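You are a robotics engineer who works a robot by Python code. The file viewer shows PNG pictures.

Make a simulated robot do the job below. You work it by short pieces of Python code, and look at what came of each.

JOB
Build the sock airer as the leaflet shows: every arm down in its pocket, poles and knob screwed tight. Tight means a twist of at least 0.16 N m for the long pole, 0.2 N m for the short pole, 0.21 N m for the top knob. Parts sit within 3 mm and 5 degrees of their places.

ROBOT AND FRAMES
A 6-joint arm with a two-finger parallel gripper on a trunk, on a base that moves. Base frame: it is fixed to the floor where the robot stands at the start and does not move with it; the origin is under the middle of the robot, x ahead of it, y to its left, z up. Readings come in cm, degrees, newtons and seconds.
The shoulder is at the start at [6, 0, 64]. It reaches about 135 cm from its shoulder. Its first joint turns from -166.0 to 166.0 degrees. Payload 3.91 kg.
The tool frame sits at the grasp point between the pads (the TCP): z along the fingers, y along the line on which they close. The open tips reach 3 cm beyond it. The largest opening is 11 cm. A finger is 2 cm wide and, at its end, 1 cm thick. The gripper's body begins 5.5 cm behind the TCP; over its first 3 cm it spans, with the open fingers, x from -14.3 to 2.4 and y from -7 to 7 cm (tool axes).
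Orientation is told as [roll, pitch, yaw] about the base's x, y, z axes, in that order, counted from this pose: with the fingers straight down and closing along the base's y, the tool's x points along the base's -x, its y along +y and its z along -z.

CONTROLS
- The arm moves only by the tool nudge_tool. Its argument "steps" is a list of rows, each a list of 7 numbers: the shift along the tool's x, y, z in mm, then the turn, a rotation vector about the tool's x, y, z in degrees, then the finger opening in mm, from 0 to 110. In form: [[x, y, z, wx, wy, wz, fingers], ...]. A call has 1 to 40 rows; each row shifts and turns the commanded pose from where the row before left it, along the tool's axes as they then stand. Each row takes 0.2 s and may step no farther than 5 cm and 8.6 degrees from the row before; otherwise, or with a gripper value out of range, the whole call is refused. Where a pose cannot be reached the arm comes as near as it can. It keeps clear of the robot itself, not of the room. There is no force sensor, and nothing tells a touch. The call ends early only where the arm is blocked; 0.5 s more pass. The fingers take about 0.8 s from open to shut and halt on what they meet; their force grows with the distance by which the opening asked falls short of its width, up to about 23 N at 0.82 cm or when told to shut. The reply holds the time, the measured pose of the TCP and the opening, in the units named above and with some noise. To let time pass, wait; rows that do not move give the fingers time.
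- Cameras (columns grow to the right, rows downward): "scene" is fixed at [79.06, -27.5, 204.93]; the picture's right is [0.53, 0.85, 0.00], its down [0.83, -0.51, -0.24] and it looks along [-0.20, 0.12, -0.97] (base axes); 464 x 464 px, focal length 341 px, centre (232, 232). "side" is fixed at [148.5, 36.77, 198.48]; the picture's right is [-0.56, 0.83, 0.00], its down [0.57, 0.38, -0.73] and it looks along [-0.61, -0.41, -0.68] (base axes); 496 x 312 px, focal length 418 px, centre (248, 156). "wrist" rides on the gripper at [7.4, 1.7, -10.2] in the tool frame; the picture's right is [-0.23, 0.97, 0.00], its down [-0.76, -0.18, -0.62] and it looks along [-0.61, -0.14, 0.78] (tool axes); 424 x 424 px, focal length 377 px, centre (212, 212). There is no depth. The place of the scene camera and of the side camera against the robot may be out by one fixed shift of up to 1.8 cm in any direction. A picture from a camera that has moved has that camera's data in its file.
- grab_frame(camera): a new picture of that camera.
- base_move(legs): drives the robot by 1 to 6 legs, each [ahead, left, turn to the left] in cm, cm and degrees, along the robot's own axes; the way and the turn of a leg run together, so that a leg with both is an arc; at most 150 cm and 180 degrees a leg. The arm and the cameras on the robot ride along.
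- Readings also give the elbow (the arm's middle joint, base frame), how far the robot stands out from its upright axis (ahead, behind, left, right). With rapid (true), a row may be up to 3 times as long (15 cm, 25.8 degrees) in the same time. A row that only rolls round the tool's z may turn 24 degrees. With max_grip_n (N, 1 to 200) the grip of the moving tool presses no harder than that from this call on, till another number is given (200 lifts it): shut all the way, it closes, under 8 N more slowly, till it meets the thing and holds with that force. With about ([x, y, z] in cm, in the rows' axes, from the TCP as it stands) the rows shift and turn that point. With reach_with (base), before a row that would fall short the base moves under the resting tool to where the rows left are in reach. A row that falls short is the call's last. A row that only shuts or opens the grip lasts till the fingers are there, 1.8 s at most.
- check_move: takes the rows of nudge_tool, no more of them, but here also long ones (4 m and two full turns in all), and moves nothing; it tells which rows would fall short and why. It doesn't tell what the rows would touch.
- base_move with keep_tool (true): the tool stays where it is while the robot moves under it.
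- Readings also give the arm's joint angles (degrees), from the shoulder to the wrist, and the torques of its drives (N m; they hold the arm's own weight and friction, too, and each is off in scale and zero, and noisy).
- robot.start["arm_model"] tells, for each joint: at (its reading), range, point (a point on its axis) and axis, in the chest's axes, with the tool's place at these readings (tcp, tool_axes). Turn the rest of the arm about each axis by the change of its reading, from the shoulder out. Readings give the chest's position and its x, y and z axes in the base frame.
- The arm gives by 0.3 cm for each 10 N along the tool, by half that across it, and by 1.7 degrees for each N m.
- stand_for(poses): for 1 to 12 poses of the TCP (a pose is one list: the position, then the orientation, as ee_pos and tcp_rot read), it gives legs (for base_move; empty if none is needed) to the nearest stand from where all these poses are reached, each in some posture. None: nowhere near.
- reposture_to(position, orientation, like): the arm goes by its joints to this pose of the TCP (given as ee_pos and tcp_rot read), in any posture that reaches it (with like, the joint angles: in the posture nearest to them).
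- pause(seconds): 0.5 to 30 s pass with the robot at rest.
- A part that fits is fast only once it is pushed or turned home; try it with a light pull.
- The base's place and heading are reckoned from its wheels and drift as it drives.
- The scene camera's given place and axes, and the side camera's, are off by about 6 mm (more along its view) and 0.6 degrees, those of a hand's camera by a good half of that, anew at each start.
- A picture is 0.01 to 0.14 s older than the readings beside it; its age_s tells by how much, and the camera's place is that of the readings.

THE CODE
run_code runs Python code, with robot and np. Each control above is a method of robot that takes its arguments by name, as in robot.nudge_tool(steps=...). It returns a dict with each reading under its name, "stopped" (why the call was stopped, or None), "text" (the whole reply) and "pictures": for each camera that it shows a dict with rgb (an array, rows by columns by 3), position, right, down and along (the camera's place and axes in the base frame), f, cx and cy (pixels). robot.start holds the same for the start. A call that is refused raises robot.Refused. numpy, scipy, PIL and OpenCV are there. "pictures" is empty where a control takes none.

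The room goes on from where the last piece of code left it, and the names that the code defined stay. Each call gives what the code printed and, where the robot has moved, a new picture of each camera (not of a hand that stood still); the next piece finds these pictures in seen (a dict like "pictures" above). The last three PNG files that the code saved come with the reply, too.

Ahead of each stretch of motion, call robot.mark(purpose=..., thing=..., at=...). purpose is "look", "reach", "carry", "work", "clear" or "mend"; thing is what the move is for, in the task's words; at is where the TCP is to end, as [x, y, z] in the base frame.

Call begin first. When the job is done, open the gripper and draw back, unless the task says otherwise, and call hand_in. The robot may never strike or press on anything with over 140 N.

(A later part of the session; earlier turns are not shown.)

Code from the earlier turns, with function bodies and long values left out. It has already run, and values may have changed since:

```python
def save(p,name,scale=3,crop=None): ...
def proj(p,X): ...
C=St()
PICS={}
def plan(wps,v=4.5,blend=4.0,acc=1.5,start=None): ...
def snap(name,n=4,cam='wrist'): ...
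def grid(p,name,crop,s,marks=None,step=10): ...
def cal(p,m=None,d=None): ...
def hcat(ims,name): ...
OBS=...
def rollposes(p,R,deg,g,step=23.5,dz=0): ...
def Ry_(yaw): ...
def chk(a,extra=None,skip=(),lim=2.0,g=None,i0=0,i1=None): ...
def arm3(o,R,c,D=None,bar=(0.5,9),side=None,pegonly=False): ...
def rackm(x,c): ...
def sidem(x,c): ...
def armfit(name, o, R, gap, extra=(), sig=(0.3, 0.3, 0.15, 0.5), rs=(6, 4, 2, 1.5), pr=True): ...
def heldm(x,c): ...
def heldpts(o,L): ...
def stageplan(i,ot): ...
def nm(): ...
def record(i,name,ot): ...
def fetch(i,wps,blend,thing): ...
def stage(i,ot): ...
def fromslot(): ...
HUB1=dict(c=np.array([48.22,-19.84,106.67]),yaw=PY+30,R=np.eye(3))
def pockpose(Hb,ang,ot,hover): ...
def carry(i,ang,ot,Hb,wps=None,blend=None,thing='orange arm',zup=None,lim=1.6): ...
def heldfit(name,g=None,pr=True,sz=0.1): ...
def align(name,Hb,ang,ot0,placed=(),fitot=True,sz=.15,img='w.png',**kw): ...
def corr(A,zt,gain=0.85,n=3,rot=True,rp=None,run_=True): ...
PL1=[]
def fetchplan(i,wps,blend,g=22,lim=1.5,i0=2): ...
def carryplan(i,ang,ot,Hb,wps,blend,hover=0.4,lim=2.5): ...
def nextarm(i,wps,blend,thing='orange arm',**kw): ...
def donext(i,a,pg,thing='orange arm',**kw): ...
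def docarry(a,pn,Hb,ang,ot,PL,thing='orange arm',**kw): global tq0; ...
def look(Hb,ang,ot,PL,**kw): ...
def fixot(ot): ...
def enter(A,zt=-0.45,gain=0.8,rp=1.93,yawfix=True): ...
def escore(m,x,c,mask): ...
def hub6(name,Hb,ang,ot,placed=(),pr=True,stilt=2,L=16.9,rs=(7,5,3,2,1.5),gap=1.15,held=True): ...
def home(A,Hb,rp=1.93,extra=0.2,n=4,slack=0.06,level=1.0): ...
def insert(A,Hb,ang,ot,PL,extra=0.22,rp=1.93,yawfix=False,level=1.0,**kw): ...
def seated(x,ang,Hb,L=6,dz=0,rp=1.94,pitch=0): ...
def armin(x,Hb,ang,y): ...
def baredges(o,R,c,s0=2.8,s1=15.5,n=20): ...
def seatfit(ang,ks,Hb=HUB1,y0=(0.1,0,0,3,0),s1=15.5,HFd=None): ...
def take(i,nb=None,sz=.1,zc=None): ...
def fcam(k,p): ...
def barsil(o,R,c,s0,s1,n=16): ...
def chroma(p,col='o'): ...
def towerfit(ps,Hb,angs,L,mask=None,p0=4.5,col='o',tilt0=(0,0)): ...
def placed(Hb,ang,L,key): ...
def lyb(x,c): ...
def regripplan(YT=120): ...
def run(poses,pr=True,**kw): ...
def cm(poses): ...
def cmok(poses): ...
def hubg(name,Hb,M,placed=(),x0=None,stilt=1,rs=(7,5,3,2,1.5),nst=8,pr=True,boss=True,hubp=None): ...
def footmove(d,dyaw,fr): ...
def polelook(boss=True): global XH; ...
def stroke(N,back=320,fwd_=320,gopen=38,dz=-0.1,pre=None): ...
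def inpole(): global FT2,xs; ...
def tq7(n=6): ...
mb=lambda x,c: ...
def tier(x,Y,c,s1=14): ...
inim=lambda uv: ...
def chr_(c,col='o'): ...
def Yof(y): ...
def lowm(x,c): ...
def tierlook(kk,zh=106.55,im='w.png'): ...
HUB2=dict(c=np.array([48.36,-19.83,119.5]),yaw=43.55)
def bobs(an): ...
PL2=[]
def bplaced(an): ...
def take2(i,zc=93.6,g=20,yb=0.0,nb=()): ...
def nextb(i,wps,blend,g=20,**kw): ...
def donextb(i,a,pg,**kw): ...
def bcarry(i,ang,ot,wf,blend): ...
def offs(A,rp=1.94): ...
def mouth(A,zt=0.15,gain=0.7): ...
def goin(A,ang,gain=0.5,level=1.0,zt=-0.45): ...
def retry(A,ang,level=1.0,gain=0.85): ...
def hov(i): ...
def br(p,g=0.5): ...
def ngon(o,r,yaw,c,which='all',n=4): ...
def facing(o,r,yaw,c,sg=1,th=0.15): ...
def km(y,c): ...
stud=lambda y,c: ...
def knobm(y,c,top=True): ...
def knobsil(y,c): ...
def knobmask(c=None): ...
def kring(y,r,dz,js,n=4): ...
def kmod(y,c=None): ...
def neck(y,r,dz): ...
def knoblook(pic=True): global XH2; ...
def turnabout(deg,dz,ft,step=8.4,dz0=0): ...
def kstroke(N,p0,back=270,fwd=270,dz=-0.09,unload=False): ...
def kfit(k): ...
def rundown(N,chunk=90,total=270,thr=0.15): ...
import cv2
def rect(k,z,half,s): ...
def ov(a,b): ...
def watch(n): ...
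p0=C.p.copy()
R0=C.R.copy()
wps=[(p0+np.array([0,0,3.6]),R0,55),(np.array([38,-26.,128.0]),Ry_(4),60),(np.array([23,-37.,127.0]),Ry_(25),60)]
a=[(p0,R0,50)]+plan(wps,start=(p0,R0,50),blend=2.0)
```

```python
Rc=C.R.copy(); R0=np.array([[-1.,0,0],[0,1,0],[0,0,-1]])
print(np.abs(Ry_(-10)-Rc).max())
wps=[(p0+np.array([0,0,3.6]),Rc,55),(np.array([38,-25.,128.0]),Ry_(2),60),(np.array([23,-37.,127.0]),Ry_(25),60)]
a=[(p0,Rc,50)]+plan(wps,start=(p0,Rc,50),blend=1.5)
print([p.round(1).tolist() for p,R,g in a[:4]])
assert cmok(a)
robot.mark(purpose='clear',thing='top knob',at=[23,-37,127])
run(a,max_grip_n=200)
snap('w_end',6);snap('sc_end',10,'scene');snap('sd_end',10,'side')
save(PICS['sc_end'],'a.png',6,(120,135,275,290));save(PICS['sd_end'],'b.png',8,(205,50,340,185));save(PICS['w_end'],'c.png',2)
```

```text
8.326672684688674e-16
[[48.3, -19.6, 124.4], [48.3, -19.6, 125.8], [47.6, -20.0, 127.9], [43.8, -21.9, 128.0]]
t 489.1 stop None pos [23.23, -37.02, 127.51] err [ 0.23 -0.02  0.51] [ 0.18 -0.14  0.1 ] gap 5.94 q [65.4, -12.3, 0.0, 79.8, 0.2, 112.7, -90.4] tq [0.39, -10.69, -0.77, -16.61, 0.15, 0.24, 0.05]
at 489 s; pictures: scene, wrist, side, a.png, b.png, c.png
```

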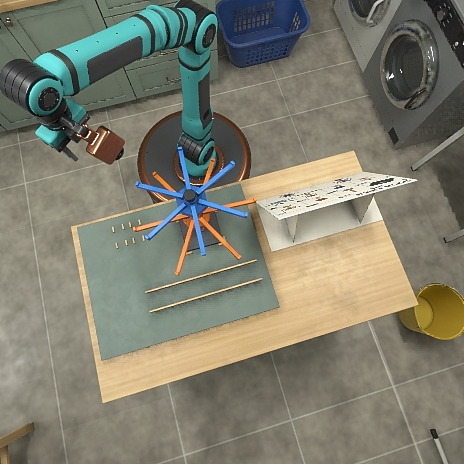

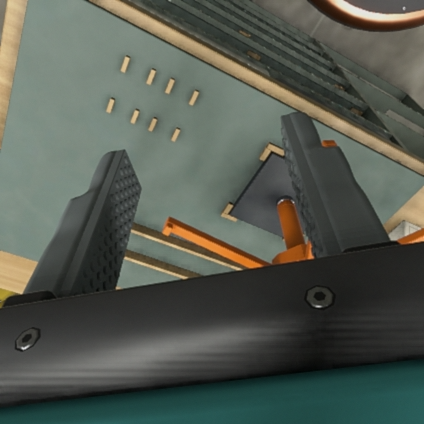

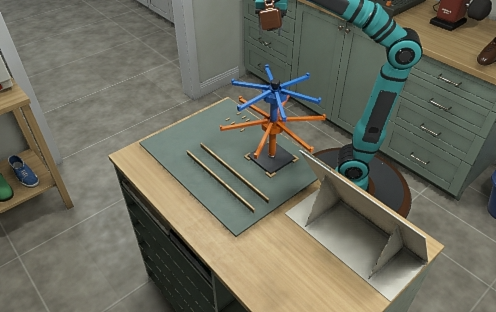

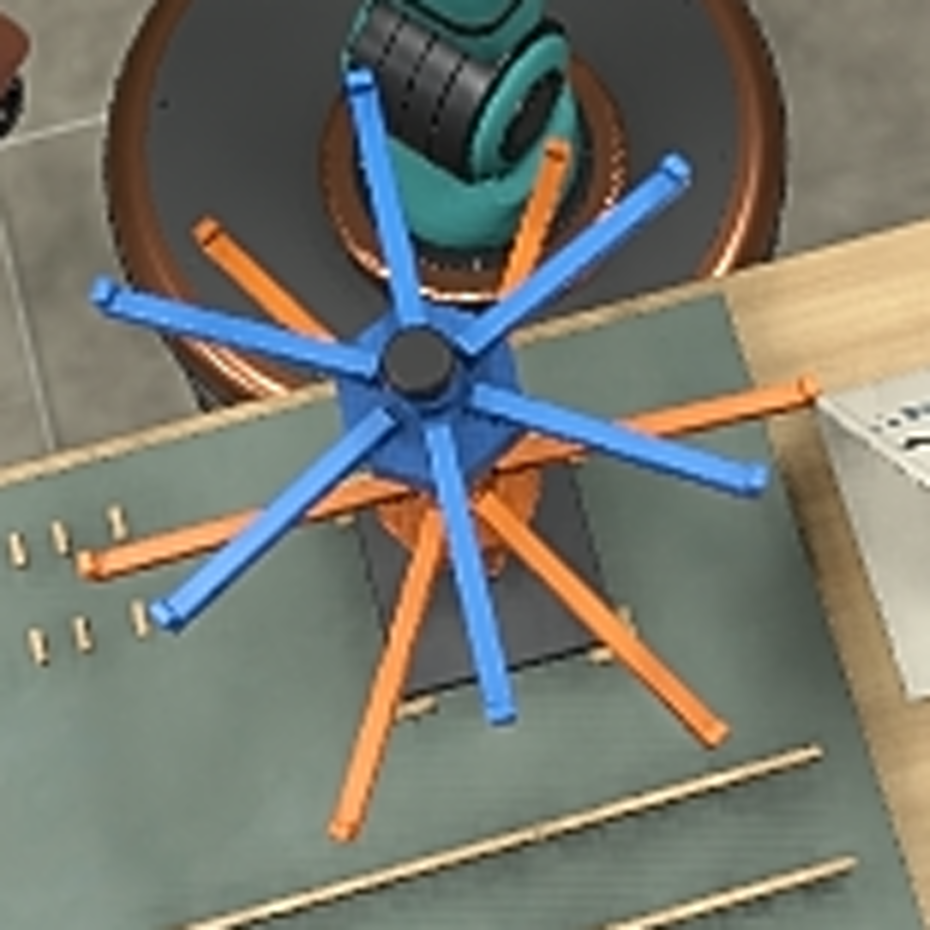

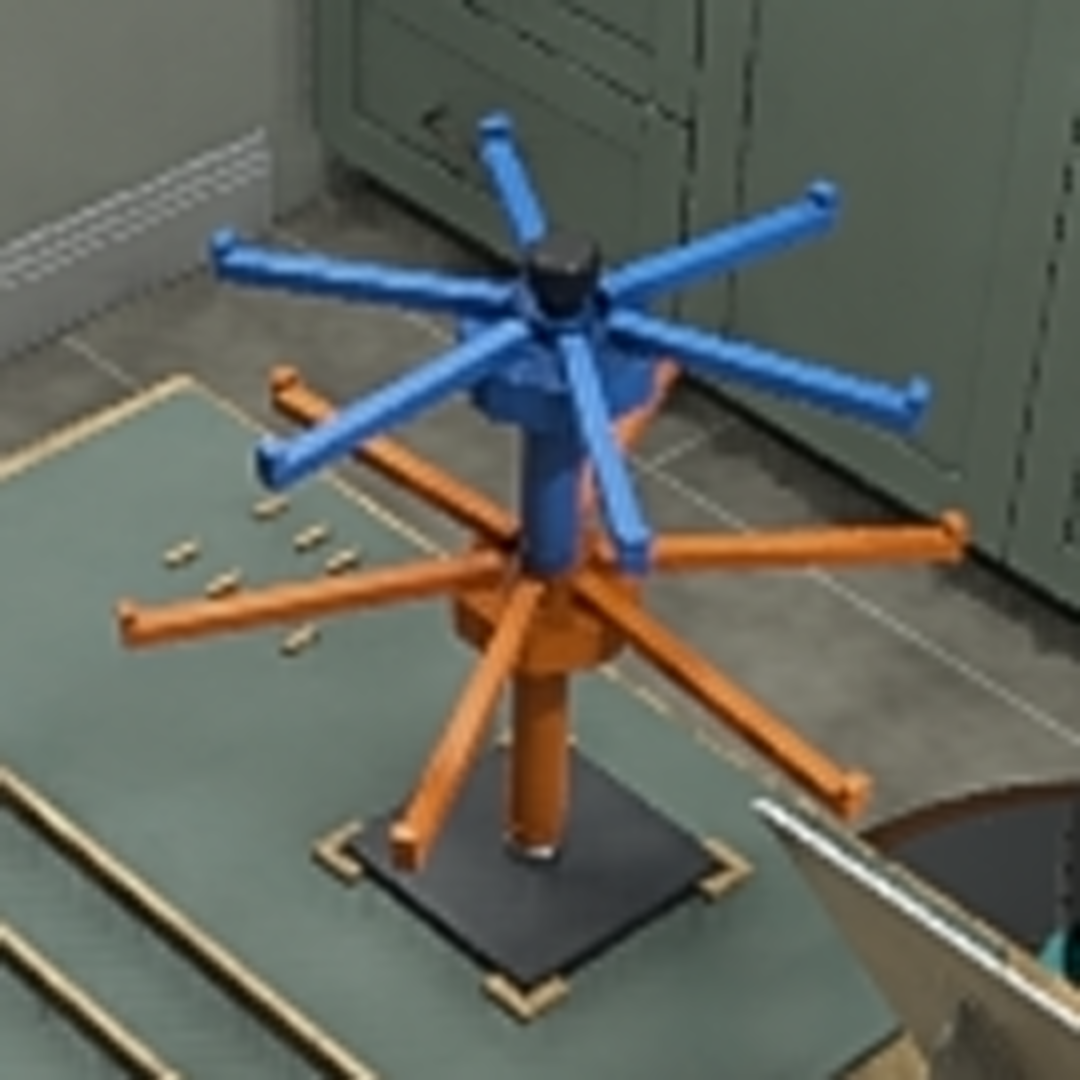

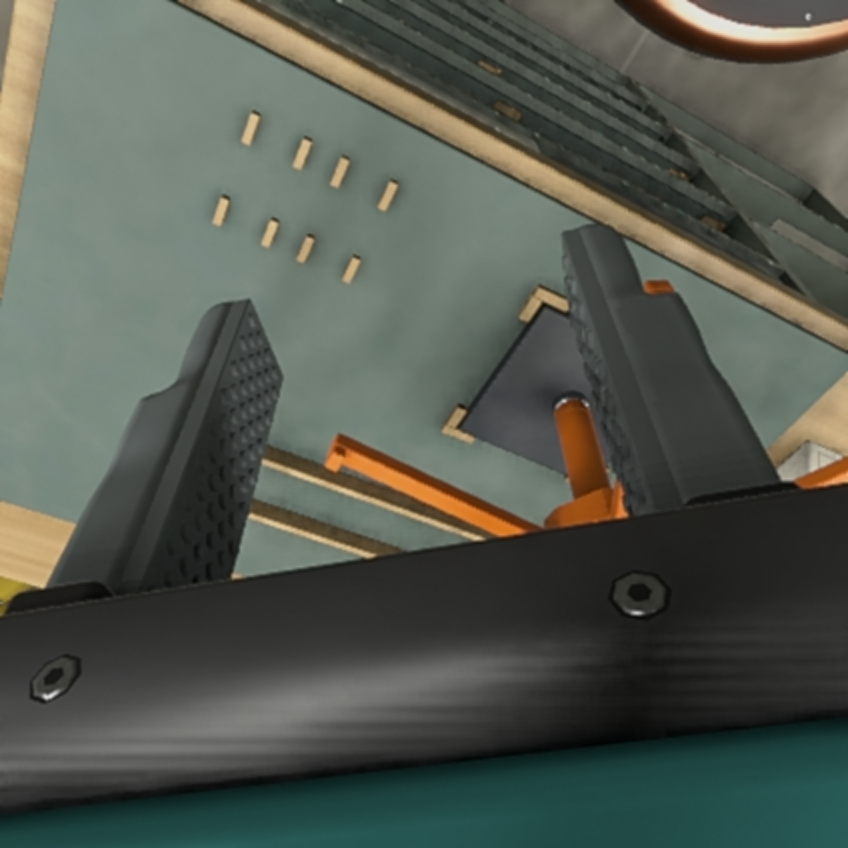

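```python
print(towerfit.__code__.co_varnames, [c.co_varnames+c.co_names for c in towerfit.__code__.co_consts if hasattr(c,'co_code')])
for Hb,angs,L,col in ((HUB1,PL1,18.9,'o'),(HUB2,PL2,15.3,'b')):
    try:
        r=towerfit([PICS['sd_end'],PICS['sc_end']],Hb,angs,L,col=col)
        print(col,angs,np.round(r[0] if isinstance(r,tuple) else r,2))
    except Exception as ex: print(col,repr(ex))
s0=robot.start['pictures']
hcat([np.asarray(s0['scene']['rgb']).astype(np.uint8),np.clip(PICS['sc_end']['rgb'],0,255).astype(np.uint8)],'a.png')
hcat([np.asarray(s0['side']['rgb']).astype(np.uint8),np.clip(PICS['sd_end']['rgb'],0,255).astype(np.uint8)],'b.png')
```

```text
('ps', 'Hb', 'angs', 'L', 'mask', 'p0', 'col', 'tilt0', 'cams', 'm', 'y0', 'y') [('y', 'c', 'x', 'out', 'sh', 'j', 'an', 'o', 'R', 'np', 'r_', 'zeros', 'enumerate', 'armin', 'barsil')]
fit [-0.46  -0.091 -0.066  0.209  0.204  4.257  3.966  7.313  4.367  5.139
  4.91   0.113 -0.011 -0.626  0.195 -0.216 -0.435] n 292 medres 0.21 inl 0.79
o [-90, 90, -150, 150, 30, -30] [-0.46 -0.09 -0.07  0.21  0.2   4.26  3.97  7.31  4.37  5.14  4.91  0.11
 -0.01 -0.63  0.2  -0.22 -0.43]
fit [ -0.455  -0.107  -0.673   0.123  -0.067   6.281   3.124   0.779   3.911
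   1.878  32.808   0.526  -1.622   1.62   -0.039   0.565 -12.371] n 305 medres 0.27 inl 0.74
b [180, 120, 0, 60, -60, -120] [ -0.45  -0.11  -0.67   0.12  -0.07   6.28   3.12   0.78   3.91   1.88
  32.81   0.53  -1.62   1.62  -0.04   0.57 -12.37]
at 489 s; pictures: a.png, b.png
```

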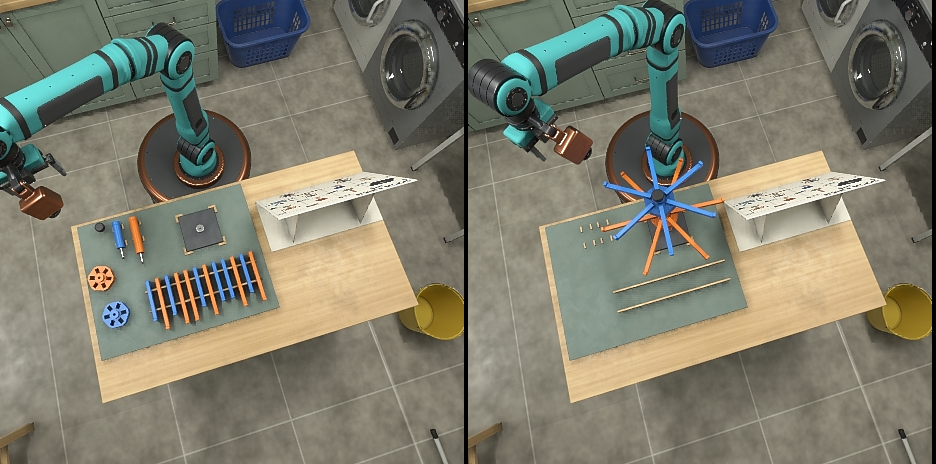

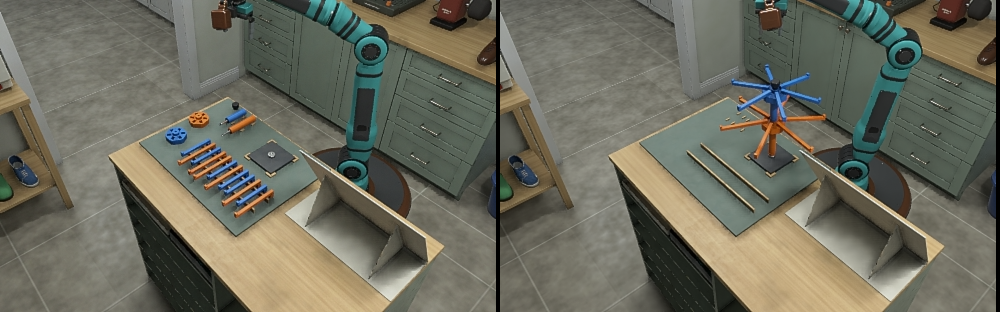

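```python
cs=fcam('scene',PICS['sc_end']);cd=fcam('side',PICS['sd_end'])
def ray_(c,uv): 
    d=np.array(c['along'])+(uv[0]-c['cx'])/c['f']*np.array(c['right'])+(uv[1]-c['cy'])/c['f']*np.array(c['down']);return np.array(c['position']),d/np.linalg.norm(d)
def tri2(a,b):
    A=np.zeros((3,3));B=np.zeros(3)
    for o,d in (a,b):
        M=np.eye(3)-np.outer(d,d);A+=M;B+=M@o
    X=np.linalg.solve(A,B);return X,np.linalg.norm(np.cross(X-a[0],a[1]))
TT={'b':[((358,78),(822,190)),((677,165),(918,388)),((757,477),(637,543)),((502,712),(268,455)),((162,612),(222,240)),((100,292),(495,122))],
    'o':[((557,147),(953,520)),((808,383),(855,783)),((718,733),(403,835)),((343,830),(128,610)),((88,563),(283,376)),((203,226),(668,368))]}
for col,l in TT.items():
    P=[]
    for s_,d_ in l:
        X,r=tri2(ray_(cs,(120+s_[0]/6-.5,135+s_[1]/6-.5)),ray_(cd,(205+d_[0]/8-.5,50+d_[1]/8-.5)));P.append(X)
    P=np.array(P);c0=P.mean(0);D=P-c0
    print(col,'centre',c0.round(2),'\n r',np.hypot(D[:,0],D[:,1]).round(2),'\n ang',np.degrees(np.arctan2(D[:,1],D[:,0])).round(1),'\n dz',D[:,2].round(2))
```

```text
b centre [ 48.01 -20.06 120.69] 
 r [14.9  14.95 14.85 14.94 14.94 14.94] 
 ang [ 162.4  102.3   42.8  -17.5  -77.5 -137.4] 
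 dz [ 0.12  0.3  -0.3  -0.21  0.02  0.07]
o centre [ 47.74 -20.06 107.19] 
 r [18.16 18.39 18.65 18.51 18.26 19.4 ] 
 ang [ 132.9   73.8   13.5  -45.7 -105.7 -166.6] 
 dz [ 0.58  0.21  0.43  0.37  0.4  -2.  ]
at 489 s; pictures: none, as the robot has not moved
```

```python
P=np.array([tri2(ray_(cs,(120+s_[0]/6-.5,135+s_[1]/6-.5)),ray_(cd,(205+d_[0]/8-.5,50+d_[1]/8-.5)))[0] for s_,d_ in TT['o'][:5]])
cen=((P[0]+P[3])/2+(P[1]+P[4])/2)/2
Xe=2*cen-P[2]; print(cen.round(2),Xe.round(2))
print((proj(cs,Xe)+.5-[120,135])*6,(proj(cd,Xe)+.5-[205,50])*8)
grid(PICS['sd_end'],'a.png',(270,75,310,115),20,marks=[proj(cd,Xe)[None]],step=1000)
grid(PICS['sc_end'],'b.png',(140,160,180,200),20,marks=[proj(cs,Xe)[None]],step=1000)
```

```text
[ 47.92 -20.03 107.58] [ 29.98 -24.34 107.54]
[205.67282999 228.59454745] [670.39903179 337.44599363]
at 489 s; pictures: a.png, b.png
```

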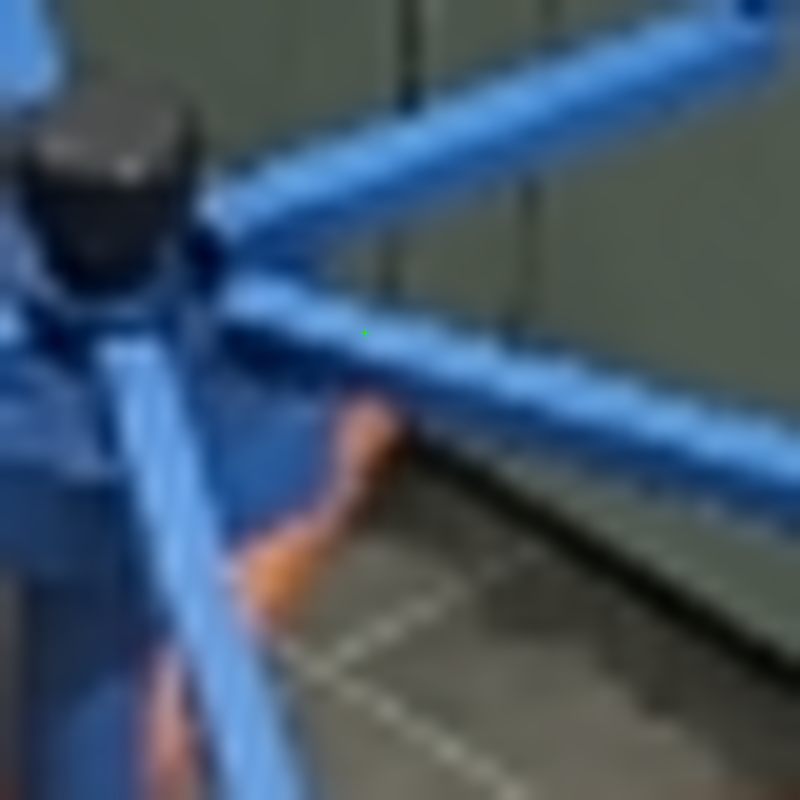

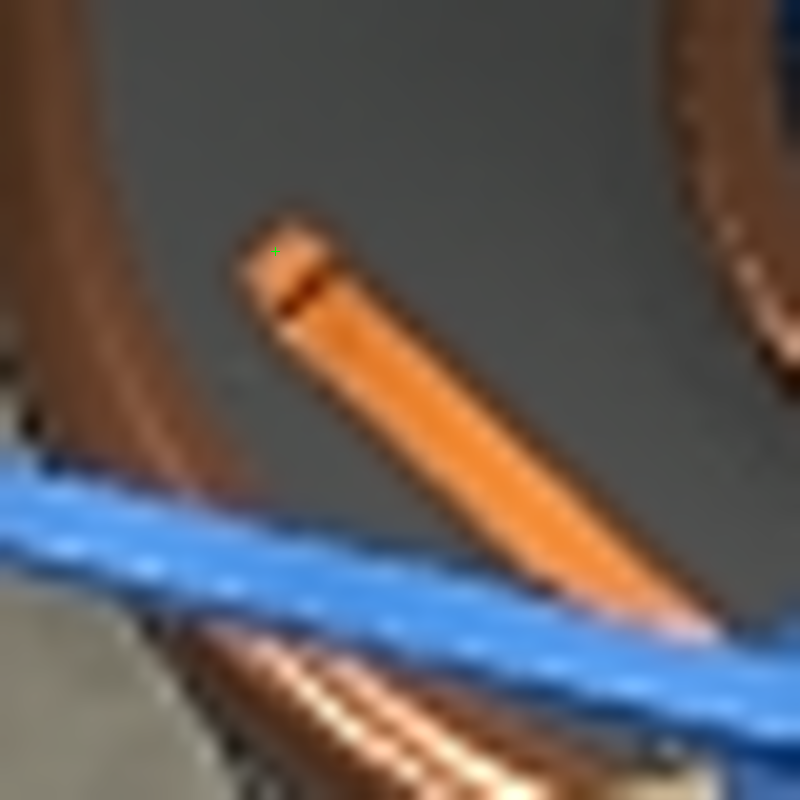

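Request:
hand_in()

```text
Handed in.
```

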